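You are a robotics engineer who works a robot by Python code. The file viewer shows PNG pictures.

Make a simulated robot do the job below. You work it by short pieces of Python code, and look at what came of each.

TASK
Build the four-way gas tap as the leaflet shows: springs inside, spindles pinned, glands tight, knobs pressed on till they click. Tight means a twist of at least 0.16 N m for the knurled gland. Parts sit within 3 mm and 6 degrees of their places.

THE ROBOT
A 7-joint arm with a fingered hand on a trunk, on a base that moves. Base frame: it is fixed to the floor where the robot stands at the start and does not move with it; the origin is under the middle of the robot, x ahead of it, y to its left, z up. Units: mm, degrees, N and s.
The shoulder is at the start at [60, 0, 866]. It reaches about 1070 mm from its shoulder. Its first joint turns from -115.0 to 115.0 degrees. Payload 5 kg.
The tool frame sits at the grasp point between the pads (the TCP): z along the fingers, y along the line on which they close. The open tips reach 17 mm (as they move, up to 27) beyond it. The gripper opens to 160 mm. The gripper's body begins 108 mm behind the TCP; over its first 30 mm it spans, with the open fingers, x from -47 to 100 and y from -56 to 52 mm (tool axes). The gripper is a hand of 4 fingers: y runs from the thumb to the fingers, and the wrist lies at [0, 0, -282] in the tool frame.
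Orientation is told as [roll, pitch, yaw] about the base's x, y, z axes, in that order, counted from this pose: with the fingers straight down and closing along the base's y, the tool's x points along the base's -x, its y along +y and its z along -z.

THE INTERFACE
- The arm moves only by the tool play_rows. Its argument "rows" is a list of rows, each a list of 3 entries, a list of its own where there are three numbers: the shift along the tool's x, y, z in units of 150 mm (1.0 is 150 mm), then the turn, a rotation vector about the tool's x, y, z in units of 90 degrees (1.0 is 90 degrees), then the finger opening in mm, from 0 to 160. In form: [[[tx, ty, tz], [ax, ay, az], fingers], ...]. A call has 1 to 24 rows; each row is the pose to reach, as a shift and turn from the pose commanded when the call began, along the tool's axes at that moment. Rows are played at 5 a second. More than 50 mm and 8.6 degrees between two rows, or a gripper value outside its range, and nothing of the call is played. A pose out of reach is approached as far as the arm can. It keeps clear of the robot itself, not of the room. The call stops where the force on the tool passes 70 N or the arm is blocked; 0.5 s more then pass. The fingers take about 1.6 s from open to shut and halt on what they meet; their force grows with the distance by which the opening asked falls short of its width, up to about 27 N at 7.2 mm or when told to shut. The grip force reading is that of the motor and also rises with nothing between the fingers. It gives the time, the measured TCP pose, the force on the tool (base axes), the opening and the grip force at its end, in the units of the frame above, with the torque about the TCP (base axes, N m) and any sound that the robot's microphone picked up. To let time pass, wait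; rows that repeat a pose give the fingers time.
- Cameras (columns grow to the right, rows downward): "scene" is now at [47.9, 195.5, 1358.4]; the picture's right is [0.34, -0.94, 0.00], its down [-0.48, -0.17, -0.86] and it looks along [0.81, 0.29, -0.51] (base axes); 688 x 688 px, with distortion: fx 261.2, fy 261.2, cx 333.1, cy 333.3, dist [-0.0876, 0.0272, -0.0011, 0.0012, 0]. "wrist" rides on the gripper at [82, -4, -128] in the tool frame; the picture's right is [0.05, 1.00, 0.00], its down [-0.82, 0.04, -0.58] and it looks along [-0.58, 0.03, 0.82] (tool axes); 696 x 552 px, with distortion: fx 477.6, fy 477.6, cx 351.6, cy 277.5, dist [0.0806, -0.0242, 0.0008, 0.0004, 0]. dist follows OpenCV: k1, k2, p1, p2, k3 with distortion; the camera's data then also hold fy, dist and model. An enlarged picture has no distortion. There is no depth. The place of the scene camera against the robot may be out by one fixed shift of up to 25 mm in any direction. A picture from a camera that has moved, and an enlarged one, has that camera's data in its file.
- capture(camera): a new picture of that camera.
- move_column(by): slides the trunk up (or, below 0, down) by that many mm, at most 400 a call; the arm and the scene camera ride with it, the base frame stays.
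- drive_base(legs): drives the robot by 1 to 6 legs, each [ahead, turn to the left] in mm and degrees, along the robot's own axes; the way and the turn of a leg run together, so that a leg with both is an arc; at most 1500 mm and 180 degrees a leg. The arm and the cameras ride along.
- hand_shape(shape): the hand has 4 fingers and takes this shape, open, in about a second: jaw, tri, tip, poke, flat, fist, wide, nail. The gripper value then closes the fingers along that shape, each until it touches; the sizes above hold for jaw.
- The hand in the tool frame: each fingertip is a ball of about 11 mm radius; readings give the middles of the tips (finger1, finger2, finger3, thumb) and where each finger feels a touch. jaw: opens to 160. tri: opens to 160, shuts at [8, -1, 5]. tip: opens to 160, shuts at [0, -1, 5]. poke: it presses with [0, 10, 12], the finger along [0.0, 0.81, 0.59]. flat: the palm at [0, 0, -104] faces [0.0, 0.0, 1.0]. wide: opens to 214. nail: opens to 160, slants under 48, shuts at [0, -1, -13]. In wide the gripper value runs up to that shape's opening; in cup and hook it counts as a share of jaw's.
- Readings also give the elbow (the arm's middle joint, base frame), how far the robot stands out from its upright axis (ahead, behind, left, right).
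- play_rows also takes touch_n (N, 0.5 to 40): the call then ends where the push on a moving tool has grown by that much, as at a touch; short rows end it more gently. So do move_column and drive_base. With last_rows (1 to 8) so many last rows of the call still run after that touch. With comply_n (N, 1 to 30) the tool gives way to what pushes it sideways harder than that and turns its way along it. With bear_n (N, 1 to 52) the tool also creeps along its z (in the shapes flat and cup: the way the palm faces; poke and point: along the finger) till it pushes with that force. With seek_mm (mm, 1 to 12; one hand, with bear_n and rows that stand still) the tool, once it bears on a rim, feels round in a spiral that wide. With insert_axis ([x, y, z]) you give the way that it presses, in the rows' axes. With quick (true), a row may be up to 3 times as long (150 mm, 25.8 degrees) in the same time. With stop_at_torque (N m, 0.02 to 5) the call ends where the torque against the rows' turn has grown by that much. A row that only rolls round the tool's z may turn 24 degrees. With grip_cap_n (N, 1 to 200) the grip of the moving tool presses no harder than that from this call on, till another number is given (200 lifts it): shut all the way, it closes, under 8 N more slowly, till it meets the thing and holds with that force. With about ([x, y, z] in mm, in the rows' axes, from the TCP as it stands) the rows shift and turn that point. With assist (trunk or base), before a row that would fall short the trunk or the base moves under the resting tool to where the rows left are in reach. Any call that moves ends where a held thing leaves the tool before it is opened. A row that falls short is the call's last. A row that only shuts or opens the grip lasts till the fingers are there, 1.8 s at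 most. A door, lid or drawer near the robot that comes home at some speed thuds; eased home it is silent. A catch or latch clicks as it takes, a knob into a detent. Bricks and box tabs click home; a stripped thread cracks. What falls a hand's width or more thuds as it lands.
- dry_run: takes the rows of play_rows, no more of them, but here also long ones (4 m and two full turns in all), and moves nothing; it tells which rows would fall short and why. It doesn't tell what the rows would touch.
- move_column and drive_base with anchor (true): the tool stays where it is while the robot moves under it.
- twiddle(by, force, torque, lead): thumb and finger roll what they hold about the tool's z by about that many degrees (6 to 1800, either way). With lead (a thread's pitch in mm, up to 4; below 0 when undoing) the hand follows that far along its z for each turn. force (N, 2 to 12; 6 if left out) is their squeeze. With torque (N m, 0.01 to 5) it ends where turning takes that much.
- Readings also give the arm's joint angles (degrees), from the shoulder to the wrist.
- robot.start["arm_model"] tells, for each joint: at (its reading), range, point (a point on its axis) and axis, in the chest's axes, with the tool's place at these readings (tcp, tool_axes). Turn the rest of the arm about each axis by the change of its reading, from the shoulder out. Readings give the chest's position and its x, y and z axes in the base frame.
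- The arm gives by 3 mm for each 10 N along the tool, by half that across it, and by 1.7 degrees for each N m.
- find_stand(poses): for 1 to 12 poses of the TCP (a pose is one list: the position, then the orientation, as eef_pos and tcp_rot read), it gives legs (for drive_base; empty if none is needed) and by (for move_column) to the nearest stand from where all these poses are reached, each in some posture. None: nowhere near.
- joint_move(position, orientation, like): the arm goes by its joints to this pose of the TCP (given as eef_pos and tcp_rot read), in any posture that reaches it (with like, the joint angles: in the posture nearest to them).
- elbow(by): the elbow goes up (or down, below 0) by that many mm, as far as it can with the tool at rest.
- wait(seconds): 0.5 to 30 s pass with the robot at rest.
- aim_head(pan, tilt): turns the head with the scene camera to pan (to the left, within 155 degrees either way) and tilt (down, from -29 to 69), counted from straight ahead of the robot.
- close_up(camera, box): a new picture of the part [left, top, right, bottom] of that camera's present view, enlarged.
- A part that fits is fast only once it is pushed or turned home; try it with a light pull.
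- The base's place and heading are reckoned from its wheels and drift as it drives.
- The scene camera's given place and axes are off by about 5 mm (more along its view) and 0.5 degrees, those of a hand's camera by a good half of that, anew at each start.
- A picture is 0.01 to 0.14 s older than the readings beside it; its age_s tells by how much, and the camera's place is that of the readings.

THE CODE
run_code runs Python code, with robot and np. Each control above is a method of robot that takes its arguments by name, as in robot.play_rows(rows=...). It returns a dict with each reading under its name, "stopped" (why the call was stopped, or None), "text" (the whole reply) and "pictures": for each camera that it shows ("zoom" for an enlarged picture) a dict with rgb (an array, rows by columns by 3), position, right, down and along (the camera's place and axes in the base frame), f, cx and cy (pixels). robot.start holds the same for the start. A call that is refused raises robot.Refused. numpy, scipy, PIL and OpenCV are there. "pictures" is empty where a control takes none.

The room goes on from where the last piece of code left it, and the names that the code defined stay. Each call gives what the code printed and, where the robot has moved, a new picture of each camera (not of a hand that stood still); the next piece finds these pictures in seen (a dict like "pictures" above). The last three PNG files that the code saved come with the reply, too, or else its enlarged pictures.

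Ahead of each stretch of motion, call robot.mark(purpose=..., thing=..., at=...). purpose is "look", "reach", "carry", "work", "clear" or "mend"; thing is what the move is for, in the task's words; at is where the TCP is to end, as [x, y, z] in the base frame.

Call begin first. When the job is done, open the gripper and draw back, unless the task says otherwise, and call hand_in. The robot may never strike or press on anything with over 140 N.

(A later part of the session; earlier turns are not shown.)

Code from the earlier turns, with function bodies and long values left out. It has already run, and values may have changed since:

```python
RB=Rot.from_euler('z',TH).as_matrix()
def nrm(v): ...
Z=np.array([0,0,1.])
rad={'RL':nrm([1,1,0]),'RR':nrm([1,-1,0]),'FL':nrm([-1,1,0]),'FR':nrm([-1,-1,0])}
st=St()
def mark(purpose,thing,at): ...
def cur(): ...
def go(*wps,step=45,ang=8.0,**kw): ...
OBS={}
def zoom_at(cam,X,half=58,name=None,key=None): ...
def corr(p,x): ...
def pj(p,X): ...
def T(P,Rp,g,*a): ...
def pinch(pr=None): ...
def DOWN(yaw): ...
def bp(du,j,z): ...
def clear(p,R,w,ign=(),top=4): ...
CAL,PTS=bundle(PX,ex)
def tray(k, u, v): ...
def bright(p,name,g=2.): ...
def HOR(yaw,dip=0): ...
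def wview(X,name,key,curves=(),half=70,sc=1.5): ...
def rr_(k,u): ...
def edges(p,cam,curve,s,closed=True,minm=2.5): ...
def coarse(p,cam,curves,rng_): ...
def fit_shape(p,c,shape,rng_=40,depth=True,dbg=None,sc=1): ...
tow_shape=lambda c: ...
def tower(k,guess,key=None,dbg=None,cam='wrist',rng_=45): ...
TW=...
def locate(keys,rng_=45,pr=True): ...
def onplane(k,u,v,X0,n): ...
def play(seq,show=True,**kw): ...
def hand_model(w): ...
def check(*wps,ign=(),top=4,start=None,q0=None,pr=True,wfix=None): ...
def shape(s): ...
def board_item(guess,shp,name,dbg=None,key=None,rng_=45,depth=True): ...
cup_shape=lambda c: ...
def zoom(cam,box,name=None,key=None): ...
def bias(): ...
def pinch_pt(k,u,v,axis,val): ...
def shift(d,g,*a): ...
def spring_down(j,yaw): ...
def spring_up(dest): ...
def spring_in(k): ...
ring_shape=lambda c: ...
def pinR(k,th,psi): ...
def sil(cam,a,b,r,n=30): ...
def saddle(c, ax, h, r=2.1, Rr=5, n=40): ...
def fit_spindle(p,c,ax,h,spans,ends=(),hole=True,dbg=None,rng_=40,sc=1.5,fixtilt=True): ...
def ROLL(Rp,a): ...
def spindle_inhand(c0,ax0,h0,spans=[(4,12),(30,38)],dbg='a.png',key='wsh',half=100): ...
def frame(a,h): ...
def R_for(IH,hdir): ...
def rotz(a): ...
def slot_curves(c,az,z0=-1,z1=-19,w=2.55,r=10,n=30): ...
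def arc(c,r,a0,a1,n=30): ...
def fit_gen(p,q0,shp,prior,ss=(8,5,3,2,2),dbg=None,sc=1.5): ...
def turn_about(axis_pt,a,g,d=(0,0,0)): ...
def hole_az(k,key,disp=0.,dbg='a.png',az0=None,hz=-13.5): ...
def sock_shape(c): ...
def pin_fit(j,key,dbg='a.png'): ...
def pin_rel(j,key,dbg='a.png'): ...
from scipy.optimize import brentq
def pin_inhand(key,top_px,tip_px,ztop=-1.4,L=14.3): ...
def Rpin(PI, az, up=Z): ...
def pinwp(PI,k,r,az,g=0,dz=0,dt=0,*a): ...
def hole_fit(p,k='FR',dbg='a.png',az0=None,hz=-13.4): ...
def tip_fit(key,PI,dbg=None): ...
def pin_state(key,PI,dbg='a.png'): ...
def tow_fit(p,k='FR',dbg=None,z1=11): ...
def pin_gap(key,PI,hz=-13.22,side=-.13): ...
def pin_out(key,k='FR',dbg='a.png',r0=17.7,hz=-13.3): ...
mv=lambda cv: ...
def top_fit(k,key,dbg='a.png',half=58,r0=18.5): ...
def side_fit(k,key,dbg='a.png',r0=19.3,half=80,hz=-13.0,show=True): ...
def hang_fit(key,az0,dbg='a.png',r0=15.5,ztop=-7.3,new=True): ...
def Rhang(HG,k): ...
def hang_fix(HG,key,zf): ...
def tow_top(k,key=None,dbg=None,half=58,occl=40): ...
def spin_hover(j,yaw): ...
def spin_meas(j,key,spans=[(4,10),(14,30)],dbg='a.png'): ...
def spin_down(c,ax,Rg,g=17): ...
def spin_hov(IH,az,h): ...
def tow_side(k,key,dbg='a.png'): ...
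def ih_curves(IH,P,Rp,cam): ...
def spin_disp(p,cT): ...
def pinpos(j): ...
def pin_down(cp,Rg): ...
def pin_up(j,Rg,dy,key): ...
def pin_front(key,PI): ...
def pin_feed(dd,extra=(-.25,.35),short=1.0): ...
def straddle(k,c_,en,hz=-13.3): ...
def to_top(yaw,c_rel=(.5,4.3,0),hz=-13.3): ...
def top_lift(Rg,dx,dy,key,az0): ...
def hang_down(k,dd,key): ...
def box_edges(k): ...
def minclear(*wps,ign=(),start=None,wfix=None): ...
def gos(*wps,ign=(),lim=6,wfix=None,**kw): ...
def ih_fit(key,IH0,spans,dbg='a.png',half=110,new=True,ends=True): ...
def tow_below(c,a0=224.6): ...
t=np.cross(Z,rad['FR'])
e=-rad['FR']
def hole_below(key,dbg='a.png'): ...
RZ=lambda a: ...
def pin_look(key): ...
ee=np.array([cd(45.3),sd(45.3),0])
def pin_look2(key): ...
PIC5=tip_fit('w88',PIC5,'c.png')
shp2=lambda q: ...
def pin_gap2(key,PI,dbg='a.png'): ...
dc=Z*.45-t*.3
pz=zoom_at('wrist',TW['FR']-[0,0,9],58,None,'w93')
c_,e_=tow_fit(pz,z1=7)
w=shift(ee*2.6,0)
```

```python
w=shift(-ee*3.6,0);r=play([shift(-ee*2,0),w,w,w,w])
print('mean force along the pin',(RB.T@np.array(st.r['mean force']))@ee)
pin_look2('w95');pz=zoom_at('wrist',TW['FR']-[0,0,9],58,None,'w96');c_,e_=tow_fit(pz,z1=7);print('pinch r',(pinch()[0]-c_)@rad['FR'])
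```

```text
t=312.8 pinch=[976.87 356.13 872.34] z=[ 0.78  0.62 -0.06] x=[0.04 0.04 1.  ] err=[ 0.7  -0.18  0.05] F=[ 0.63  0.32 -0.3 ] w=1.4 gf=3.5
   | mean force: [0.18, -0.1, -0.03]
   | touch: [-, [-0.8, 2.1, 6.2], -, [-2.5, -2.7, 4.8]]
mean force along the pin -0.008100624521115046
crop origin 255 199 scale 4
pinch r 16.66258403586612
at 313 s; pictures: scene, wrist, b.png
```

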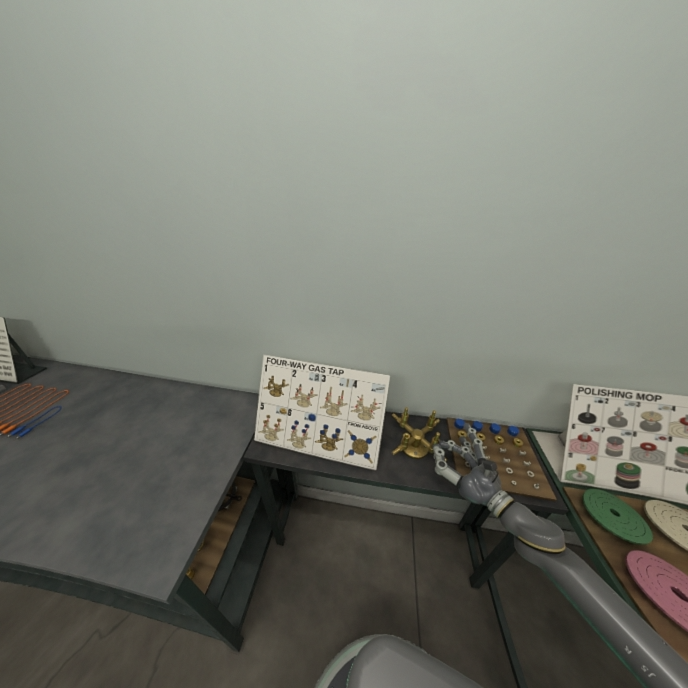

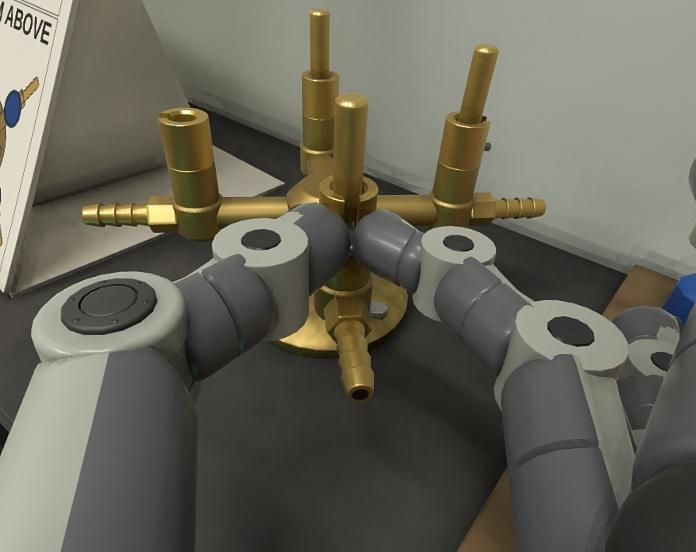

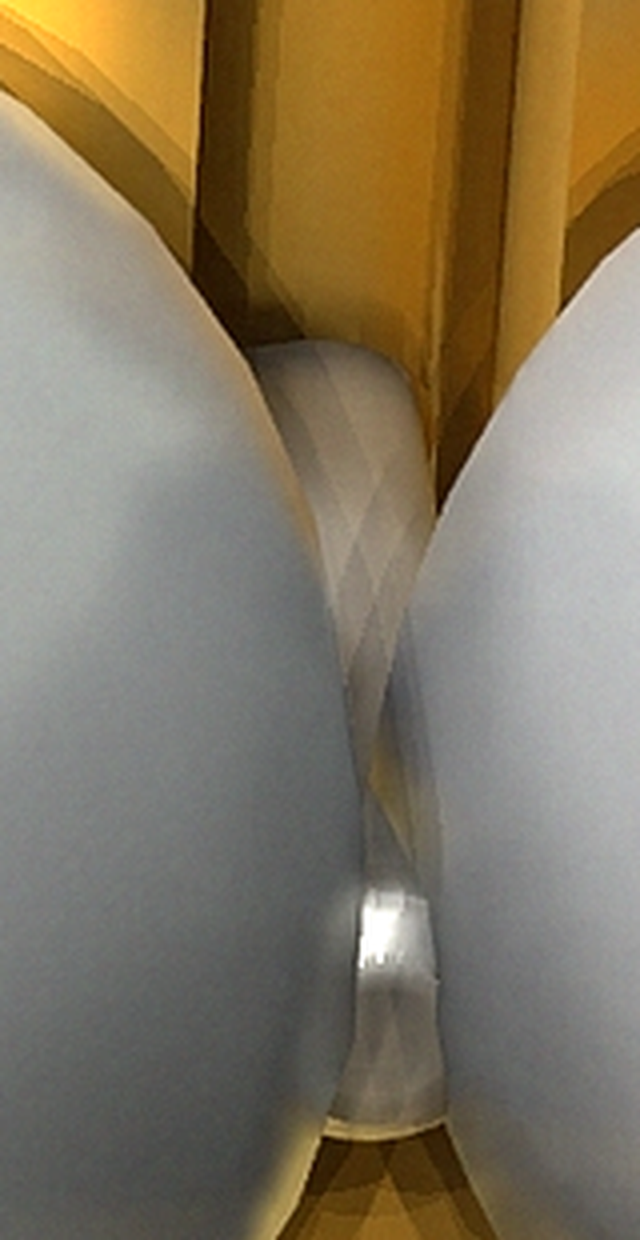

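```python
w=shift(-ee*1.8,0);r=play([w,w,w,w])
print('mean force along the pin',(RB.T@np.array(st.r['mean force']))@ee)
pin_look2('w97');pz=zoom_at('wrist',TW['FR']-[0,0,9],58,None,'w98');c_,e_=tow_fit(pz,z1=7);print('pinch r',(pinch()[0]-c_)@rad['FR'])
```

```text
t=313.7 pinch=[975.26 354.18 873.73] z=[ 0.78  0.62 -0.06] x=[0.04 0.04 1.  ] err=[ 0.35 -0.85  1.45] F=[ 0.25  0.76 -0.1 ] w=1.4 gf=4.0
   | mean force: [-0.1, 0.22, 0.44]
   | touch: [-, [-0.9, 0.8, 5.0], -, [-2.5, -2.5, 5.5]]
mean force along the pin 0.1512811259905245
crop origin 255 199 scale 4
pinch r 17.985311850280475
at 314 s; pictures: scene, wrist, b.png
```

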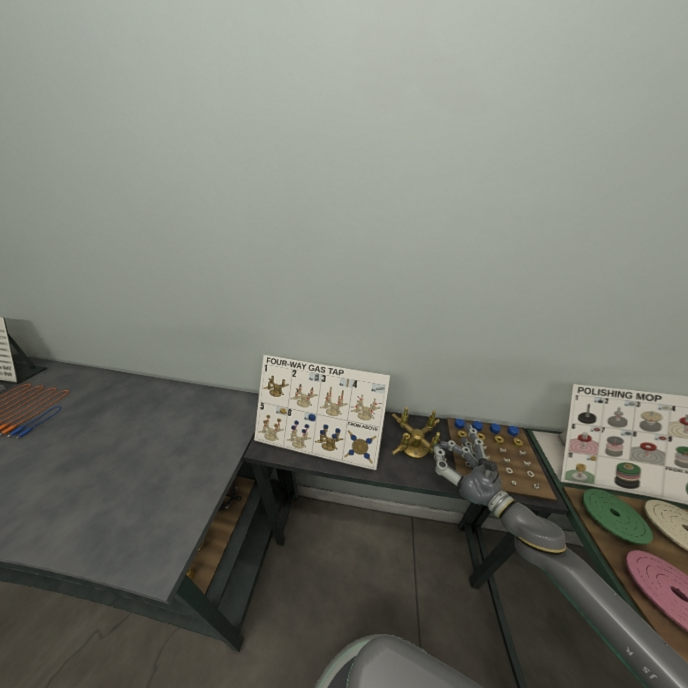

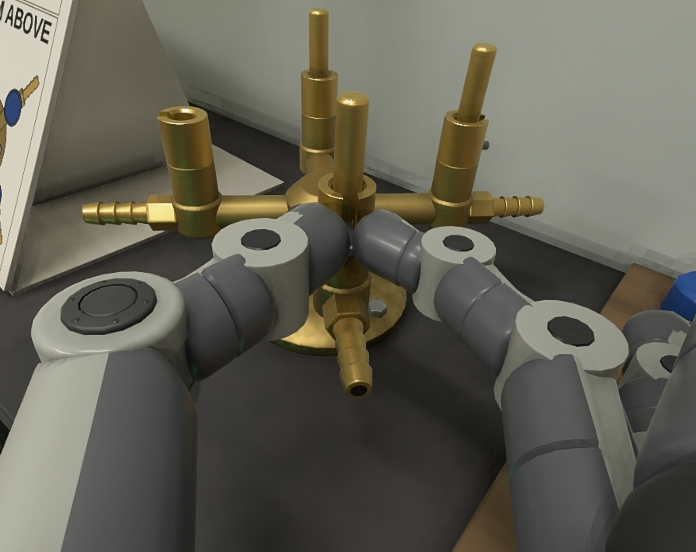

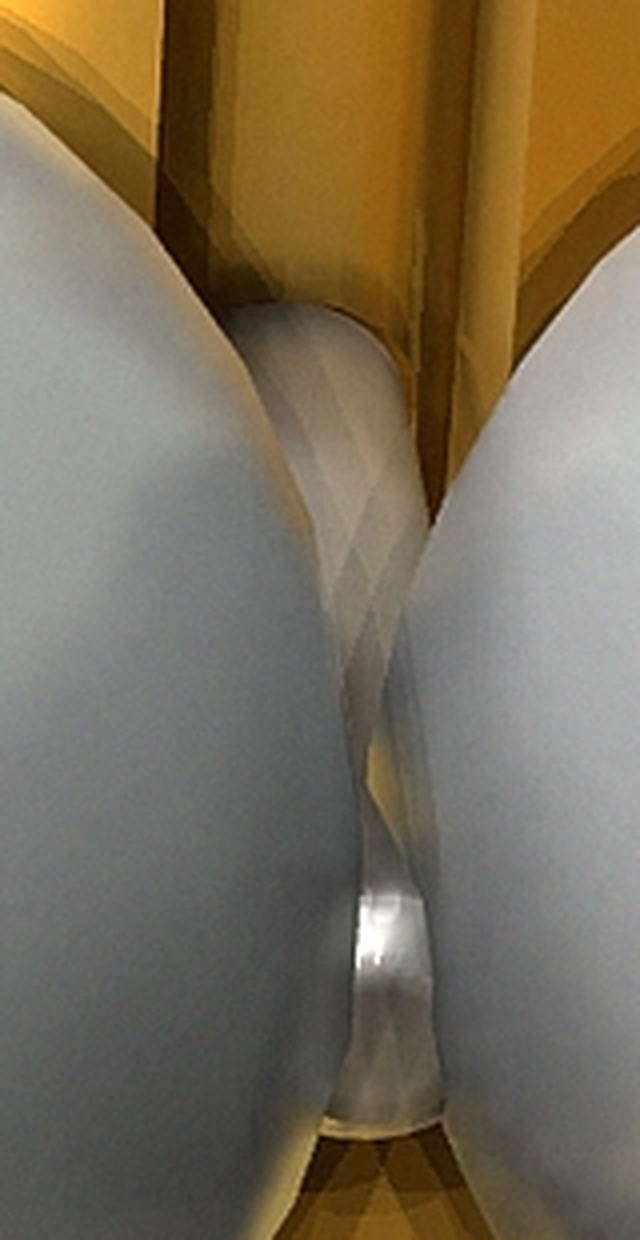

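```python
w=shift(ee*5.6,0);r=play([shift(ee*1.5,0),shift(ee*3,0),shift(ee*4.3,0),w,w,w])
pin_look2('w99')
```

```text
t=315.3 pinch=[977.58 355.48 873.44] z=[ 0.78  0.62 -0.06] x=[0.04 0.04 1.  ] err=[-1.27 -3.52  1.16] F=[-4.95 -1.98 -0.5 ] w=1.3 gf=8.0
   | mean force: [-3.05, -3.38, -0.05]
   | touch: [-, [0.1, 3.7, 7.6], -, [-1.3, -4.8, 7.9]]
crop origin 255 199 scale 4
at 315 s; pictures: scene, wrist, b.png
```

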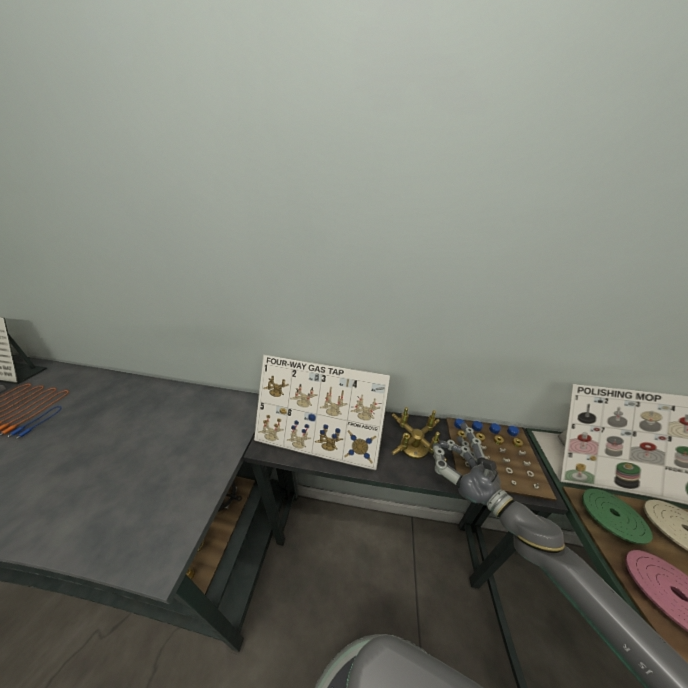

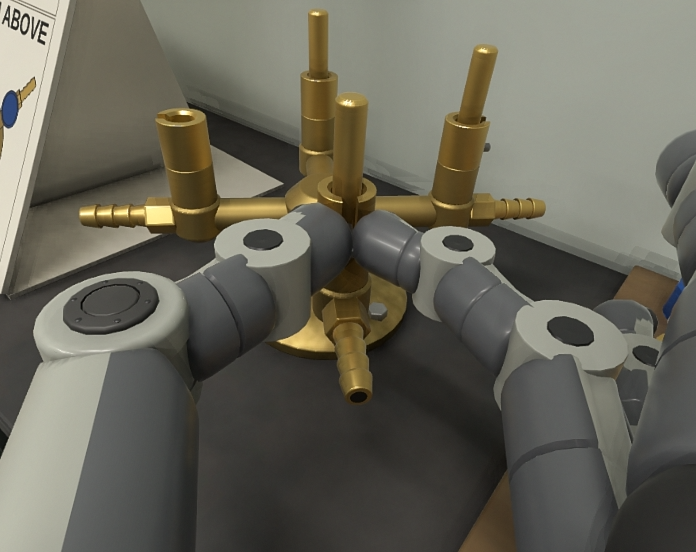

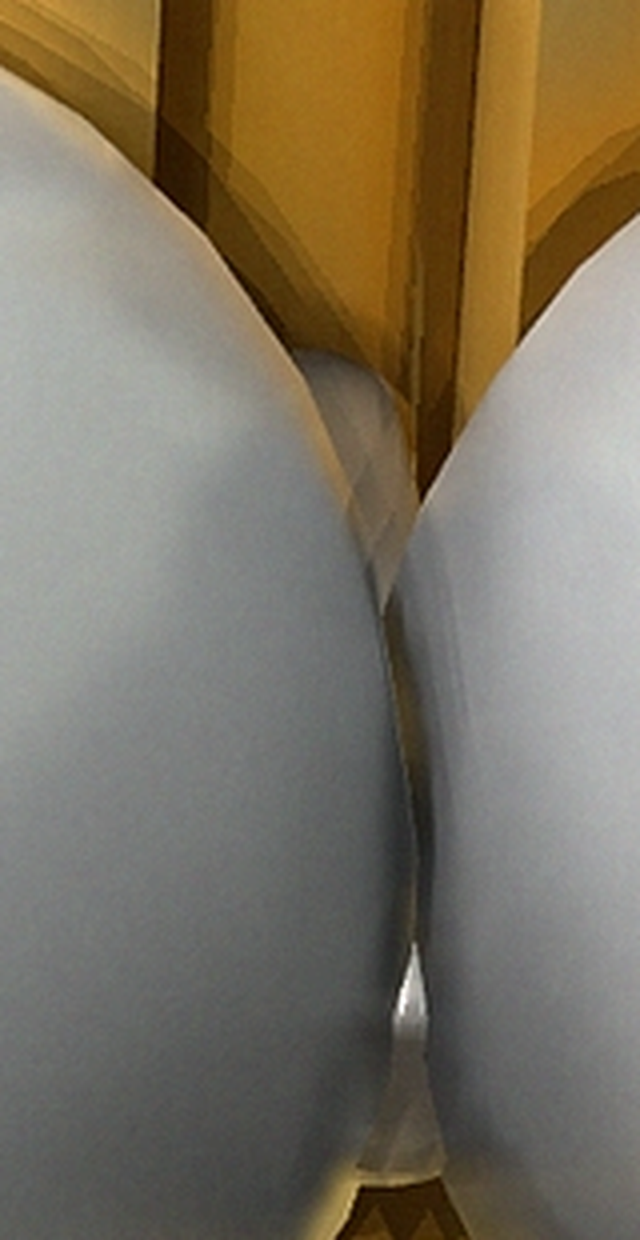

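```python
Rg=ROLL(DOWN(30),-1.0);s0=pinpos(0)
mark('mend','pin',s0)
r=go(shift(-ee*6,0,3),shift(-ee*24,0,9),grip_cap_n=5)
pin_look2('w100')
wps=[T([945,288,868],HOR(36,45),0),T(s0+[0,0,13],Rg,0)]
gos(*wps,lim=8)
pin_look('w101');import shutil;shutil.copy('b.png','c.png')
def sock_fit(j,key,dbg='a.png'):
    g=bp(-40,j,0);g[2]=794.3
    p=zoom_at('wrist',g+[0,0,3],58,None,key);cam=corr(p,CAL)
    vd=nrm(g-cam['position']);az=np.degrees(np.arctan2(-vd[1],-vd[0]))
    ss=lambda c:[arc(c-[0,0,.15],6.3,az-110,az+110,70),arc(c,2.95,az-120,az+120),arc(c-[0,0,4.1],6.45,az-70,az+70)]
    cs,u,e,s=fit_shape(p,g,ss,60,depth=True,dbg=dbg,sc=1.5);print('socket',cs,cs-g,round(e,2));return cs
cs=sock_fit(0,'w102')
```

```text
t=316.6 pinch=[961.51 340.71 872.24] z=[ 0.78  0.62 -0.06] x=[0.04 0.04 1.  ] err=[-0.46 -1.24 -0.06] F=[-0.98  0.21 -1.3 ] w=0.3 gf=3.3
   | touch: [-, [-2.7, 2.0, 6.4], -, [-2.3, -2.0, 4.6]]
crop origin 255 199 scale 4
Traceback (most recent call last):
  File "code182", line 7, in <module>
    gos(*wps,lim=8)
    ~~~^^^^^^^^^^^^
  File "code161", line 7, in gos
    if m[0]<lim: raise RuntimeError(f'too close: {m}')
                 ^^^^^^^^^^^^^^^^^^^^^^^^^^^^^^^^^^^^^
RuntimeError: too close: (7.2, 'crA1', 'f1in')
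at 317 s; pictures: scene, wrist, b.png
```

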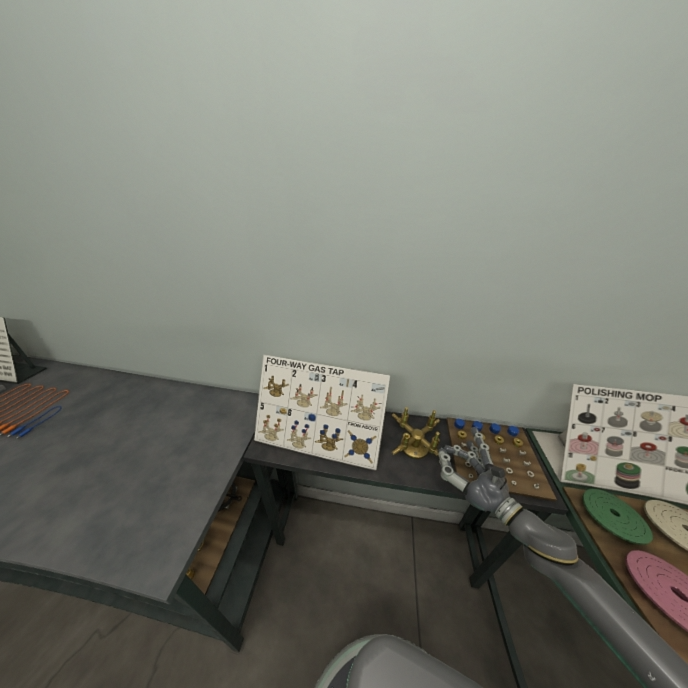

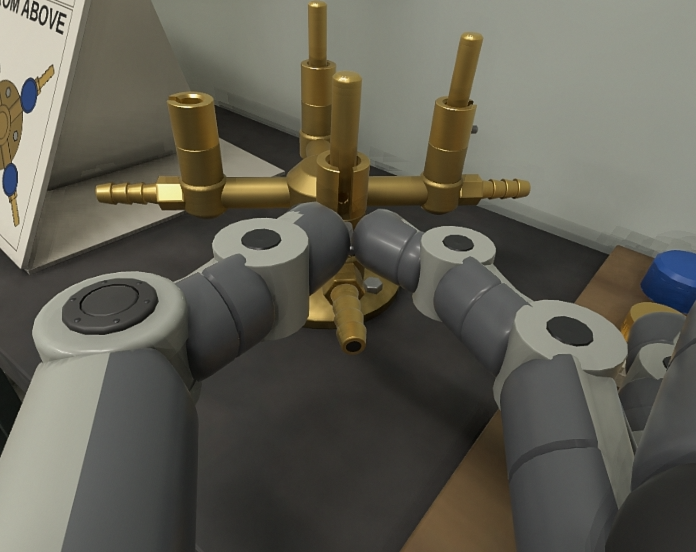

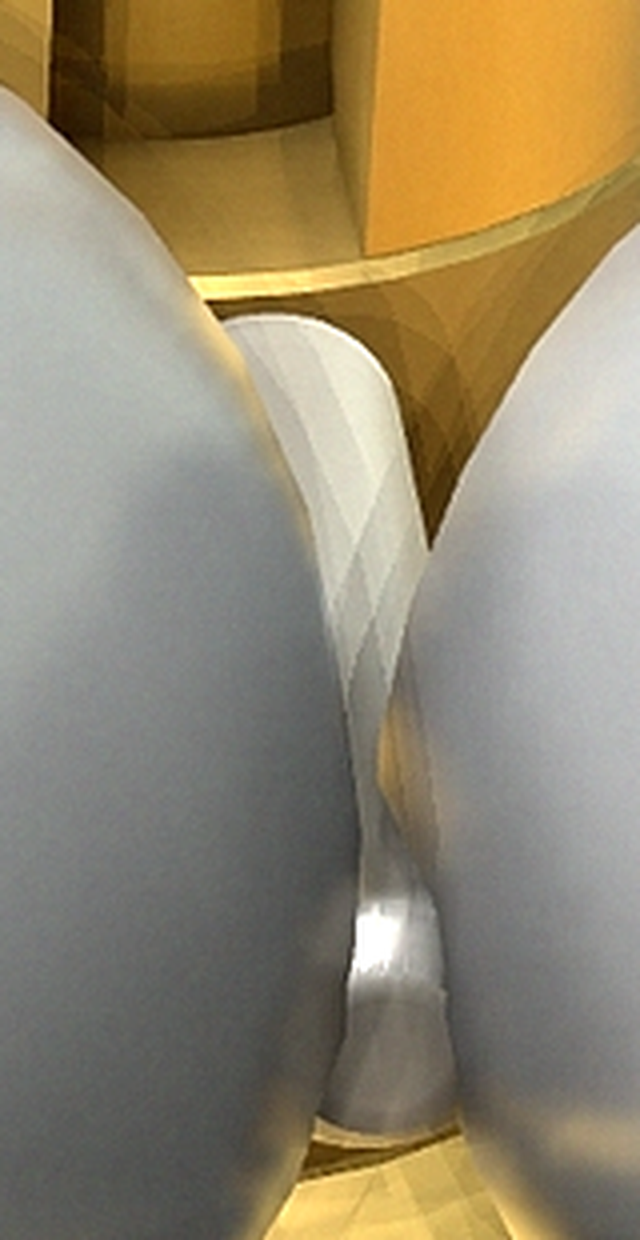

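```python
for yaw in(0,8,15,22): print(yaw,clear(*T(s0-[0,0,1.8],DOWN(yaw),0),ign=('board','sock0','table'),top=4))
Rg=ROLL(DOWN(8),-1.0)
wps=[T([945,288,868],HOR(28,45),0),T(s0+[0,0,13],Rg,0)]
gos(*wps,lim=8)
pin_look('w101')
def sock_fit(j,key,dbg='a.png'):
    g=bp(-40,j,0);g[2]=794.3
    p=zoom_at('wrist',g+[0,0,3],58,None,key);cam=corr(p,CAL)
    vd=nrm(g-cam['position']);az=np.degrees(np.arctan2(-vd[1],-vd[0]))
    ss=lambda c:[arc(c-[0,0,.15],6.3,az-110,az+110,70),arc(c,2.95,az-120,az+120),arc(c-[0,0,4.1],6.45,az-70,az+70)]
    cs,u,e,s=fit_shape(p,g,ss,60,depth=True,dbg=dbg,sc=1.5);print('socket',cs,cs-g,round(e,2));return cs
cs=sock_fit(0,'w102')
```

```text
0 [(10.5, 'cup2', 'f1in'), (14.7, 'nozFR', 'thumb'), (18.7, 'cup1', 'f1in'), (20.8, 'sock2', 'f3in')]
8 [(10.7, 'sock2', 'f3in'), (13.7, 'cup1', 'f1in'), (14.7, 'cup2', 'f1in'), (17.0, 'nozFR', 'thumb')]
15 [(7.0, 'sock2', 'f3in'), (7.6, 'crA1', 'f1in'), (11.1, 'crA2', 'f1'), (12.4, 'cup1', 'f1in')]
22 [(-3.6, 'crA1', 'f1in'), (10.0, 'sock2', 'f3in'), (13.9, 'crA2', 'f1'), (14.2, 'cup1', 'f1in')]
t=319.8 pinch=[944.08 249.1  820.71] z=[ 0.   -0.02 -1.  ] x=[0.99 0.14 0.  ] err=[ 1.06 -0.14  1.41] F=[-0.48  0.47  0.9 ] w=0.0 gf=3.2
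   | touch: [-, [-1.6, 1.0, 5.7], -, [-2.1, -2.4, 5.0]]
crop origin 265 134
socket [943.86 249.68 795.94] [0.85 0.43 1.64] 0.27
at 320 s; pictures: scene, wrist, b.png, a.png
```

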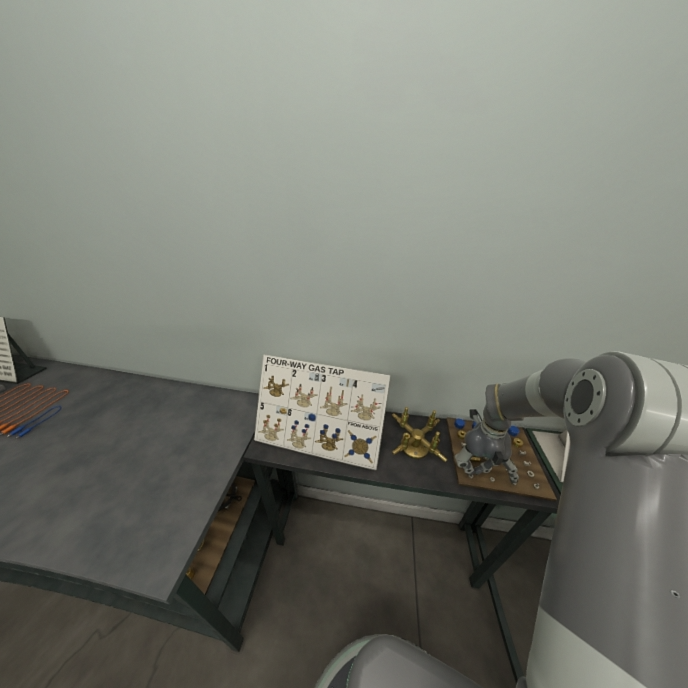

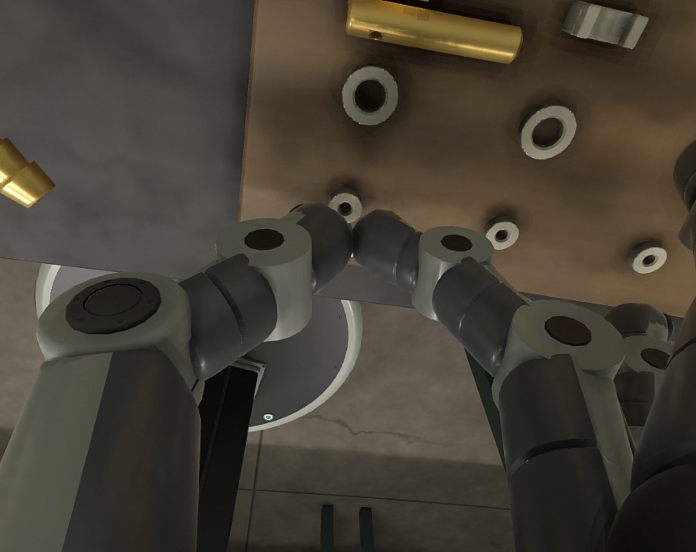

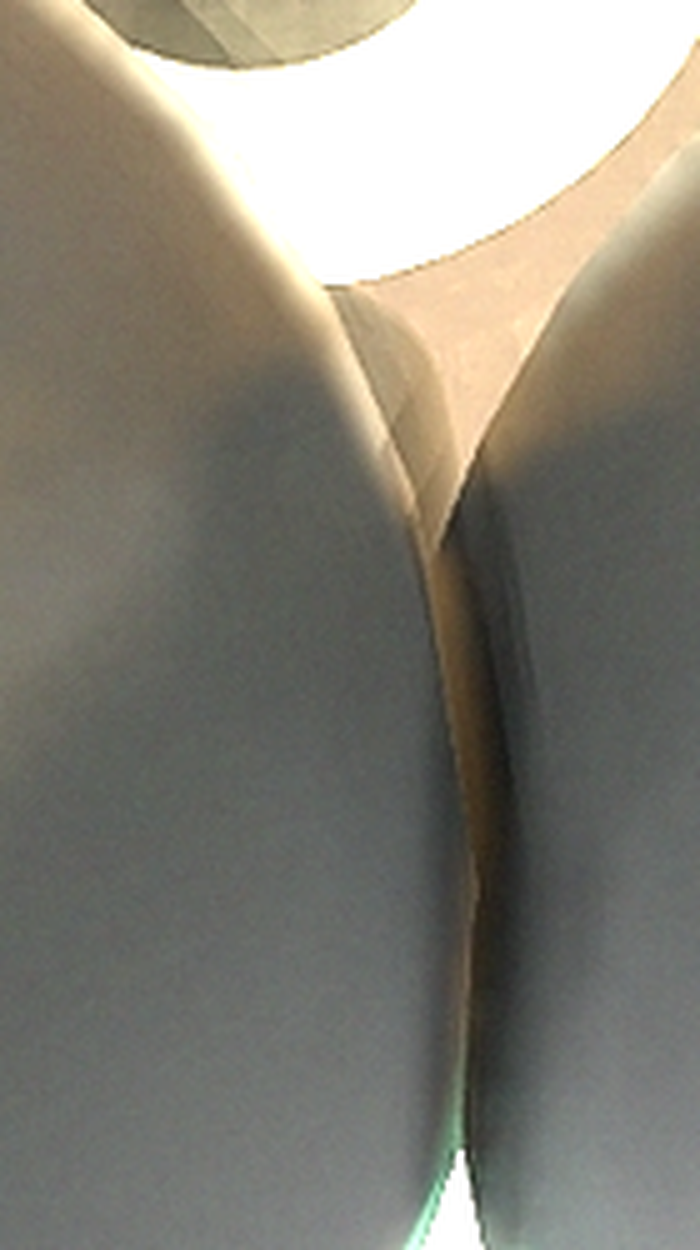

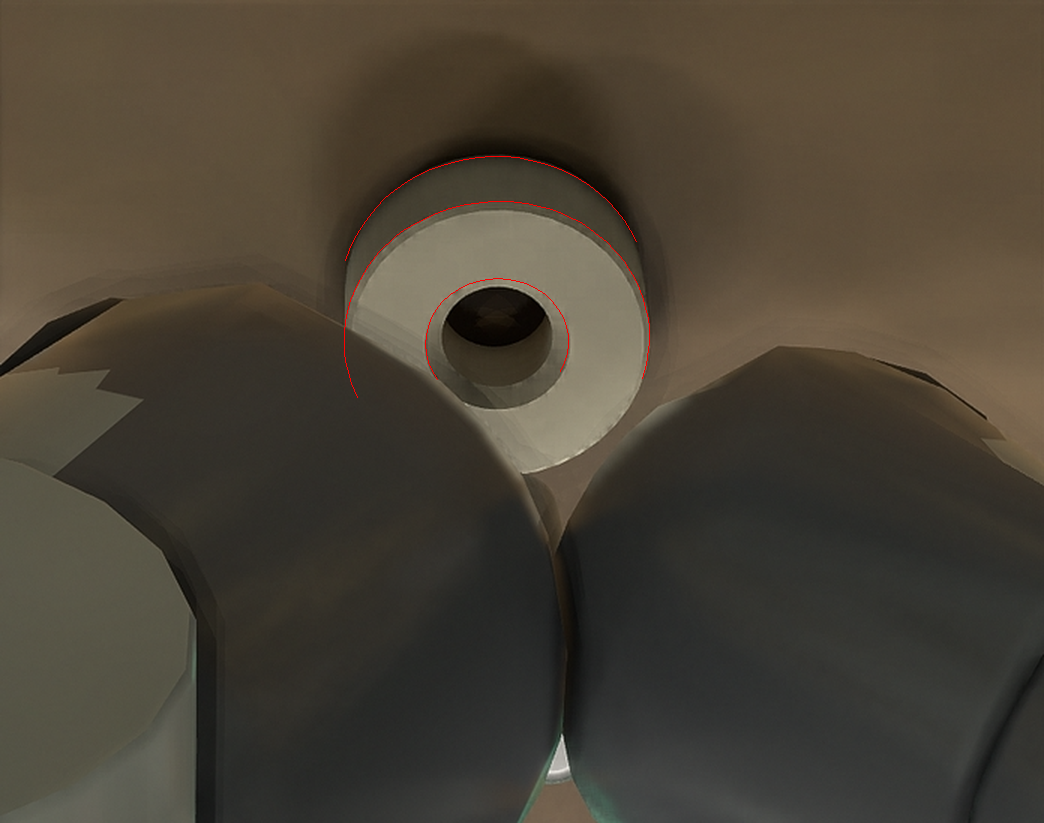

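```python
a=pinch_pt('w102',372,489,2,-2.0);o,d=tray('w101',323,220.6);t0=(a-o)@d;tt=brentq(lambda s:np.linalg.norm(o+d*s-a)-14.3,t0,t0+40);b_=o+d*tt;ax=nrm(b_-a);tipP=b_+ax*.9;print(a,tipP,np.degrees(ax[:2]))
P,Rp=pinch();dd=cs-(P+Rp@tipP);print(dd)
dxy=np.r_[dd[:2],0]
r=go(shift(dxy+Z*(dd[2]+3),0,5),shift(dxy+Z*(dd[2]-3.5),0,1.2),touch_n=1.5)
print('tip below socket top',(pinch()[0]+Rp@tipP-cs))
pz=zoom_at('wrist',cs+Z*5,58,None,'w103');bright(pz,'a.png',2)
```

```text
[-2.24  0.96 -2.  ] [-1.29 -0.69 13.08] [ 3.59 -6.24]
[  1.1    0.31 -11.68]
t=322.2 pinch=[943.71 247.96 805.65] z=[ 0.   -0.02 -1.  ] x=[0.99 0.14 0.  ] err=[-0.4  -1.6   1.52] F=[0.06 0.51 0.7 ] w=0.0 gf=2.4
   | touch: [-, [-1.7, 1.0, 5.5], -, [-2.0, -2.0, 7.2]]
   | stopped in row 8: the force on the tool changed by as much as was asked; the commanded pose now lies on the row's line, as far along as the tool got
tip below socket top [-1.47 -1.46 -3.38]
at 322 s; pictures: scene, wrist, a.png
```

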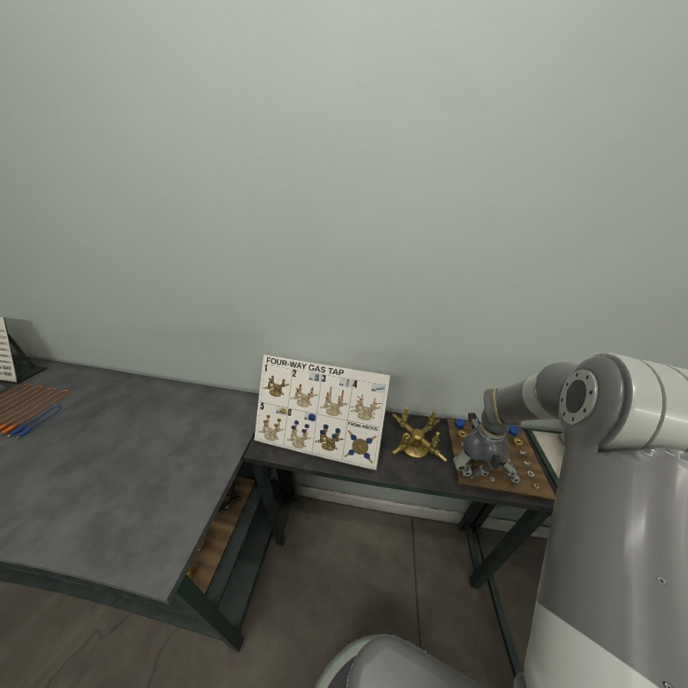

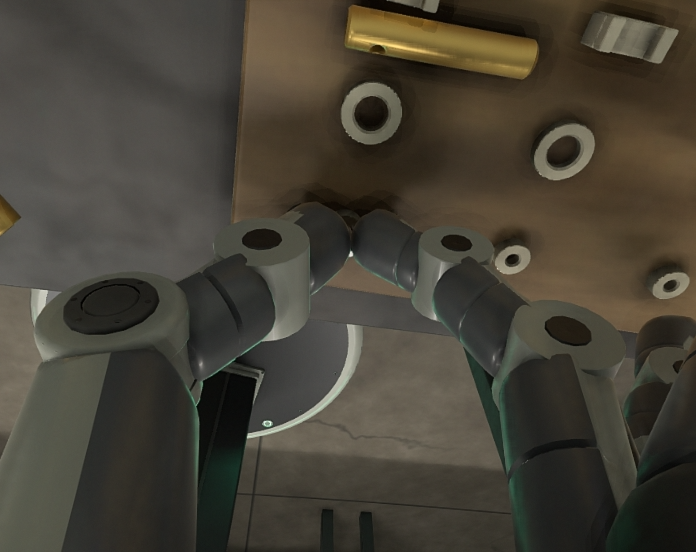

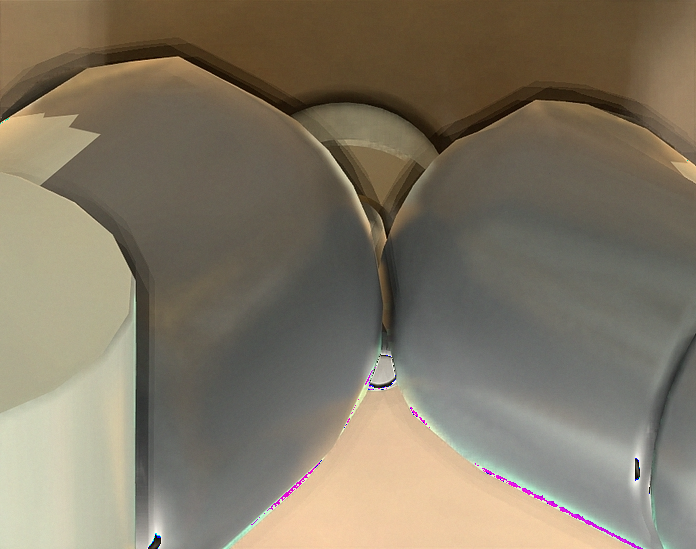

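```python
w=shift(Z*0,14);r=play([w,w,w]);st.idle=125
o=pin_rel(0,'w104')
```

```text
t=324.1 pinch=[944.93 248.71 804.8 ] z=[ 0.   -0.02 -1.  ] x=[0.99 0.14 0.  ] err=[ 0.81 -0.84  0.24] F=[-0.1   0.35  2.6 ] w=13.6 gf=0.1
   | mean force: [0.03, -0.02, 0.8]
   | touch: [-, -, -, [-1.4, -24.9, 19.5]]
socket [943.73 249.62 795.01] 0.26 pin off [ 0.19 -0.05] 0.68 pin top in pinch frame [-0.88 -0.94 -2.43]
socket [943.32 249.55 794.24] 0.29 pin off [ 0.47 -0.28] 0.86 pin top in pinch frame [-1.05 -0.68 -1.66]
at 324 s; pictures: scene, wrist, a.png
```

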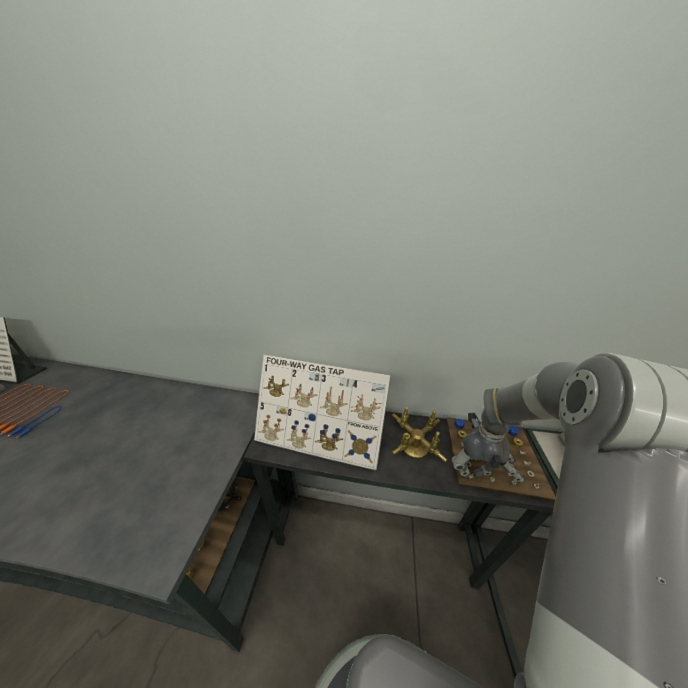

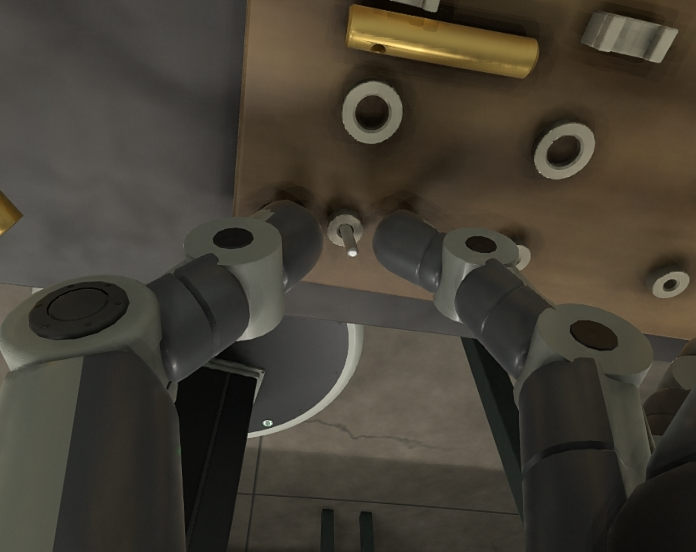

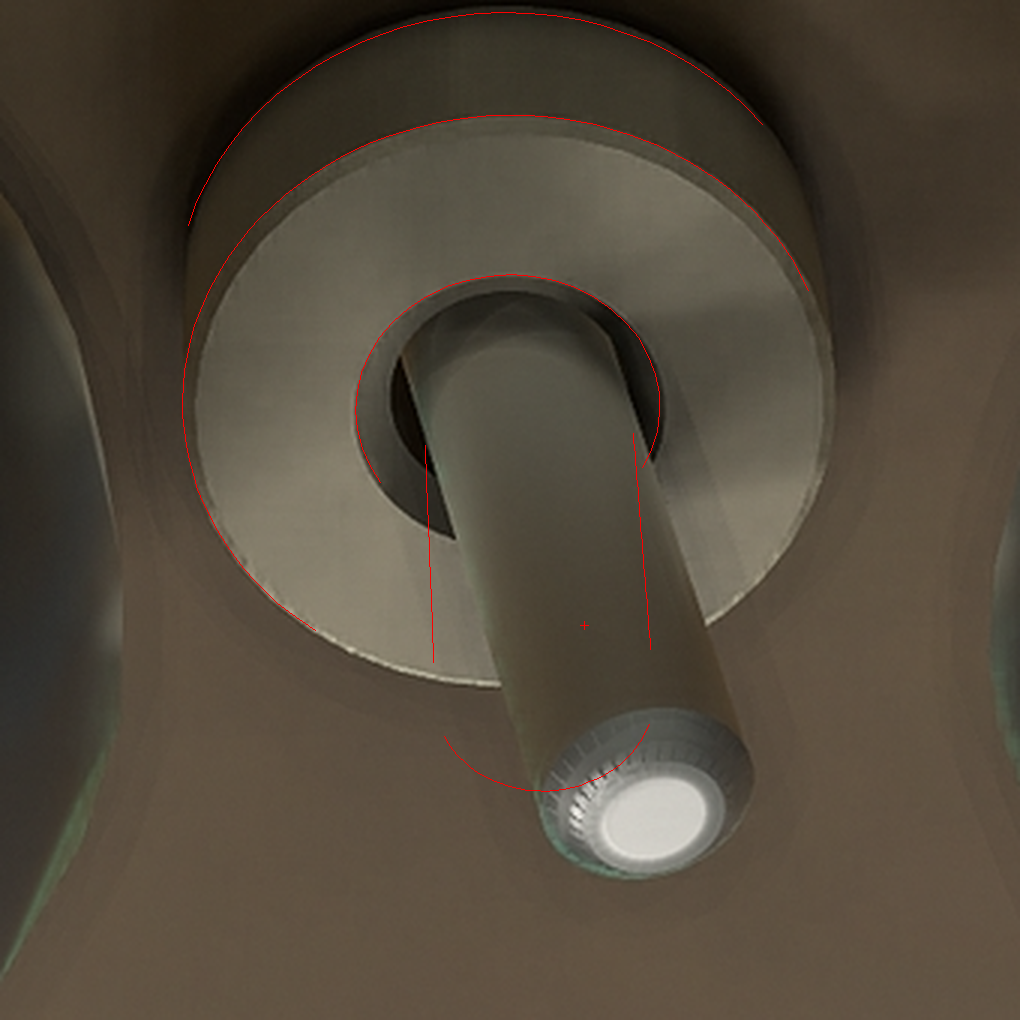

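```python
p=OBS['w104'];cam=corr(p,CAL);P,Rp=pinch(p['tcp'])
u0,v0=pj(cam,np.array([943.32,249.55,794.24])+Z*4);u0=int(u0-170);v0=int(v0-170)
top=pinch_pt('w104',u0+655/3,v0+818/3,2,-2.4);low=pinch_pt('w104',u0+520/3,v0+408/3,2,9.7);print(top,low)
at0=top+(low-top)*(1.9/12.1)
dc=Rg@np.array([at0[0]-.3,at0[1]-.7,0])+Z*.6;print(dc)
p0,R0=cur()
mark('carry','pin',TW['FR']+rad['FR']*17-Z*13)
r=play([(p0+dc,R0,14),(p0+dc,R0,14),(p0+dc,R0,0),(p0+dc,R0,0),(p0+dc+Z*3,R0,0),(p0+dc+Z*8,R0,0),(p0+dc+Z*25,R0,0)],grip_cap_n=6)
st.idle=98
pin_look('w105')
```

```text
[-2.61  1.38 -2.4 ] [-1.02 -1.01  9.7 ]
[-2.59 -0.67  0.61]
t=326.7 pinch=[943.93 248.53 830.72] z=[ 0.   -0.02 -1.  ] x=[0.99 0.14 0.  ] err=[ 2.4  -0.35  0.55] F=[-0.28 -0.22 -0.4 ] w=0.5 gf=5.8
   | touch: [-, [0.4, 1.7, 5.1], -, [-0.4, -3.7, 3.8]]
crop origin 265 134
at 327 s; pictures: scene, wrist, b.png
```

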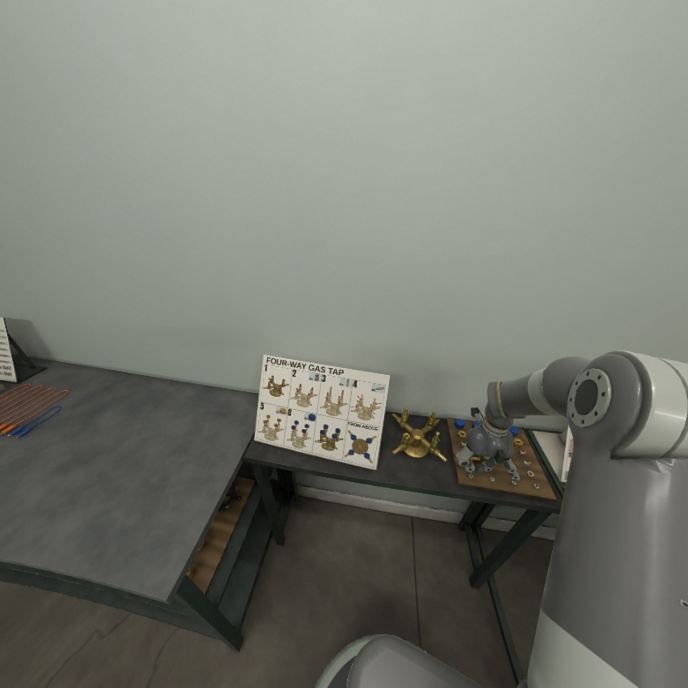

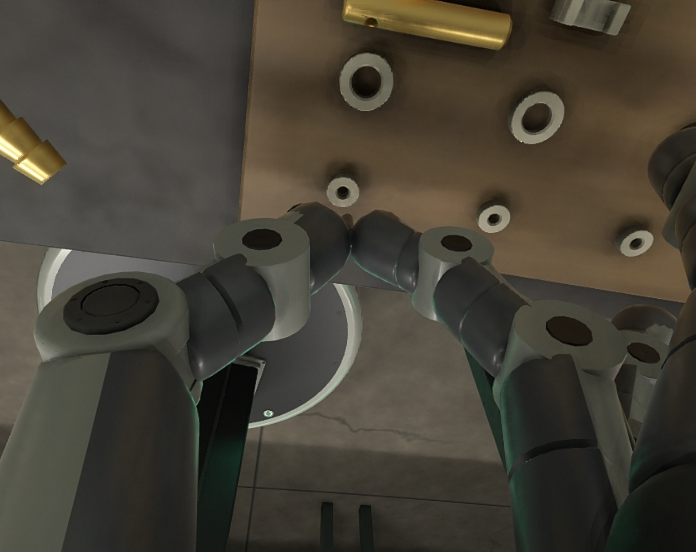

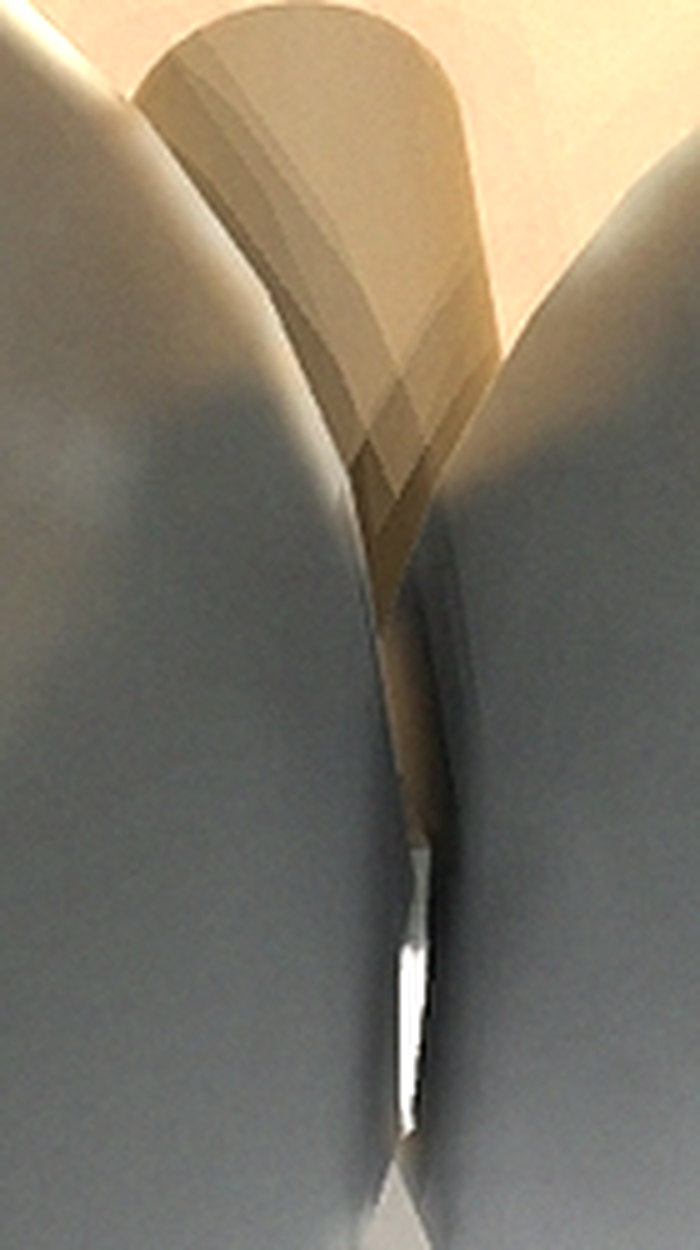

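```python
PIC=pin_inhand('w105',(349,333),(325,164),-1.3);PIC=tip_fit('w105',PIC);print(PIC)
wps=[T([945,288,868],HOR(28,48),0),pinwp(PIC,'FR',26,45,0,0),pinwp(PIC,'FR',15,45,0,0,0,12)]
check(*wps)
gos(*wps,lim=5)
PIC2,dd,axp,hq=pin_front('w106',PIC)
```

```text
top ring [-0.72  0.62 -1.3 ] tip ring [ 2.14 -0.61 12.66] tilt x,y deg [11.46 -4.95]
pin tilt change [ 1.09 -0.73] 0.25
(array([ 2.59, -0.88, 13.46]), array([ 0.22, -0.1 ,  0.97]))
clear [(7.6, 'towFR', 'fingernail', 30), (15.7, 'nozFR', 'thumbtip', 24), (16.6, 'nutFR', 'thumbtip', 30), (17.1, 'SFR', 'thumbtip', 30)] of 30 | arm (154.9, 'table') q [ 88.  92.  70. 127.  -2.   7. -18.] margin 16 ikerr 0.0
t=329.9 pinch=[968.64 343.9  870.8 ] z=[ 0.76  0.61 -0.21] x=[0.15 0.15 0.98] err=[ 0.97 -2.82 -0.87] F=[-0.32  0.31 -0.7 ] w=0.5 gf=6.4
   | touch: [-, [0.4, 1.0, 5.0], -, [0.1, -2.6, 5.2]]
pin tilt change [-1.28 -1.04] 0.24
hole z, side [-13.02  -0.22] 0.52 | opening - tip: along 11.32016941335661 side -0.9276048051154778 up 0.25579497155717945 | pin dir side, up -0.7318786547728174 -1.1066799952995692
at 330 s; pictures: scene, wrist, b.png, a.png
```

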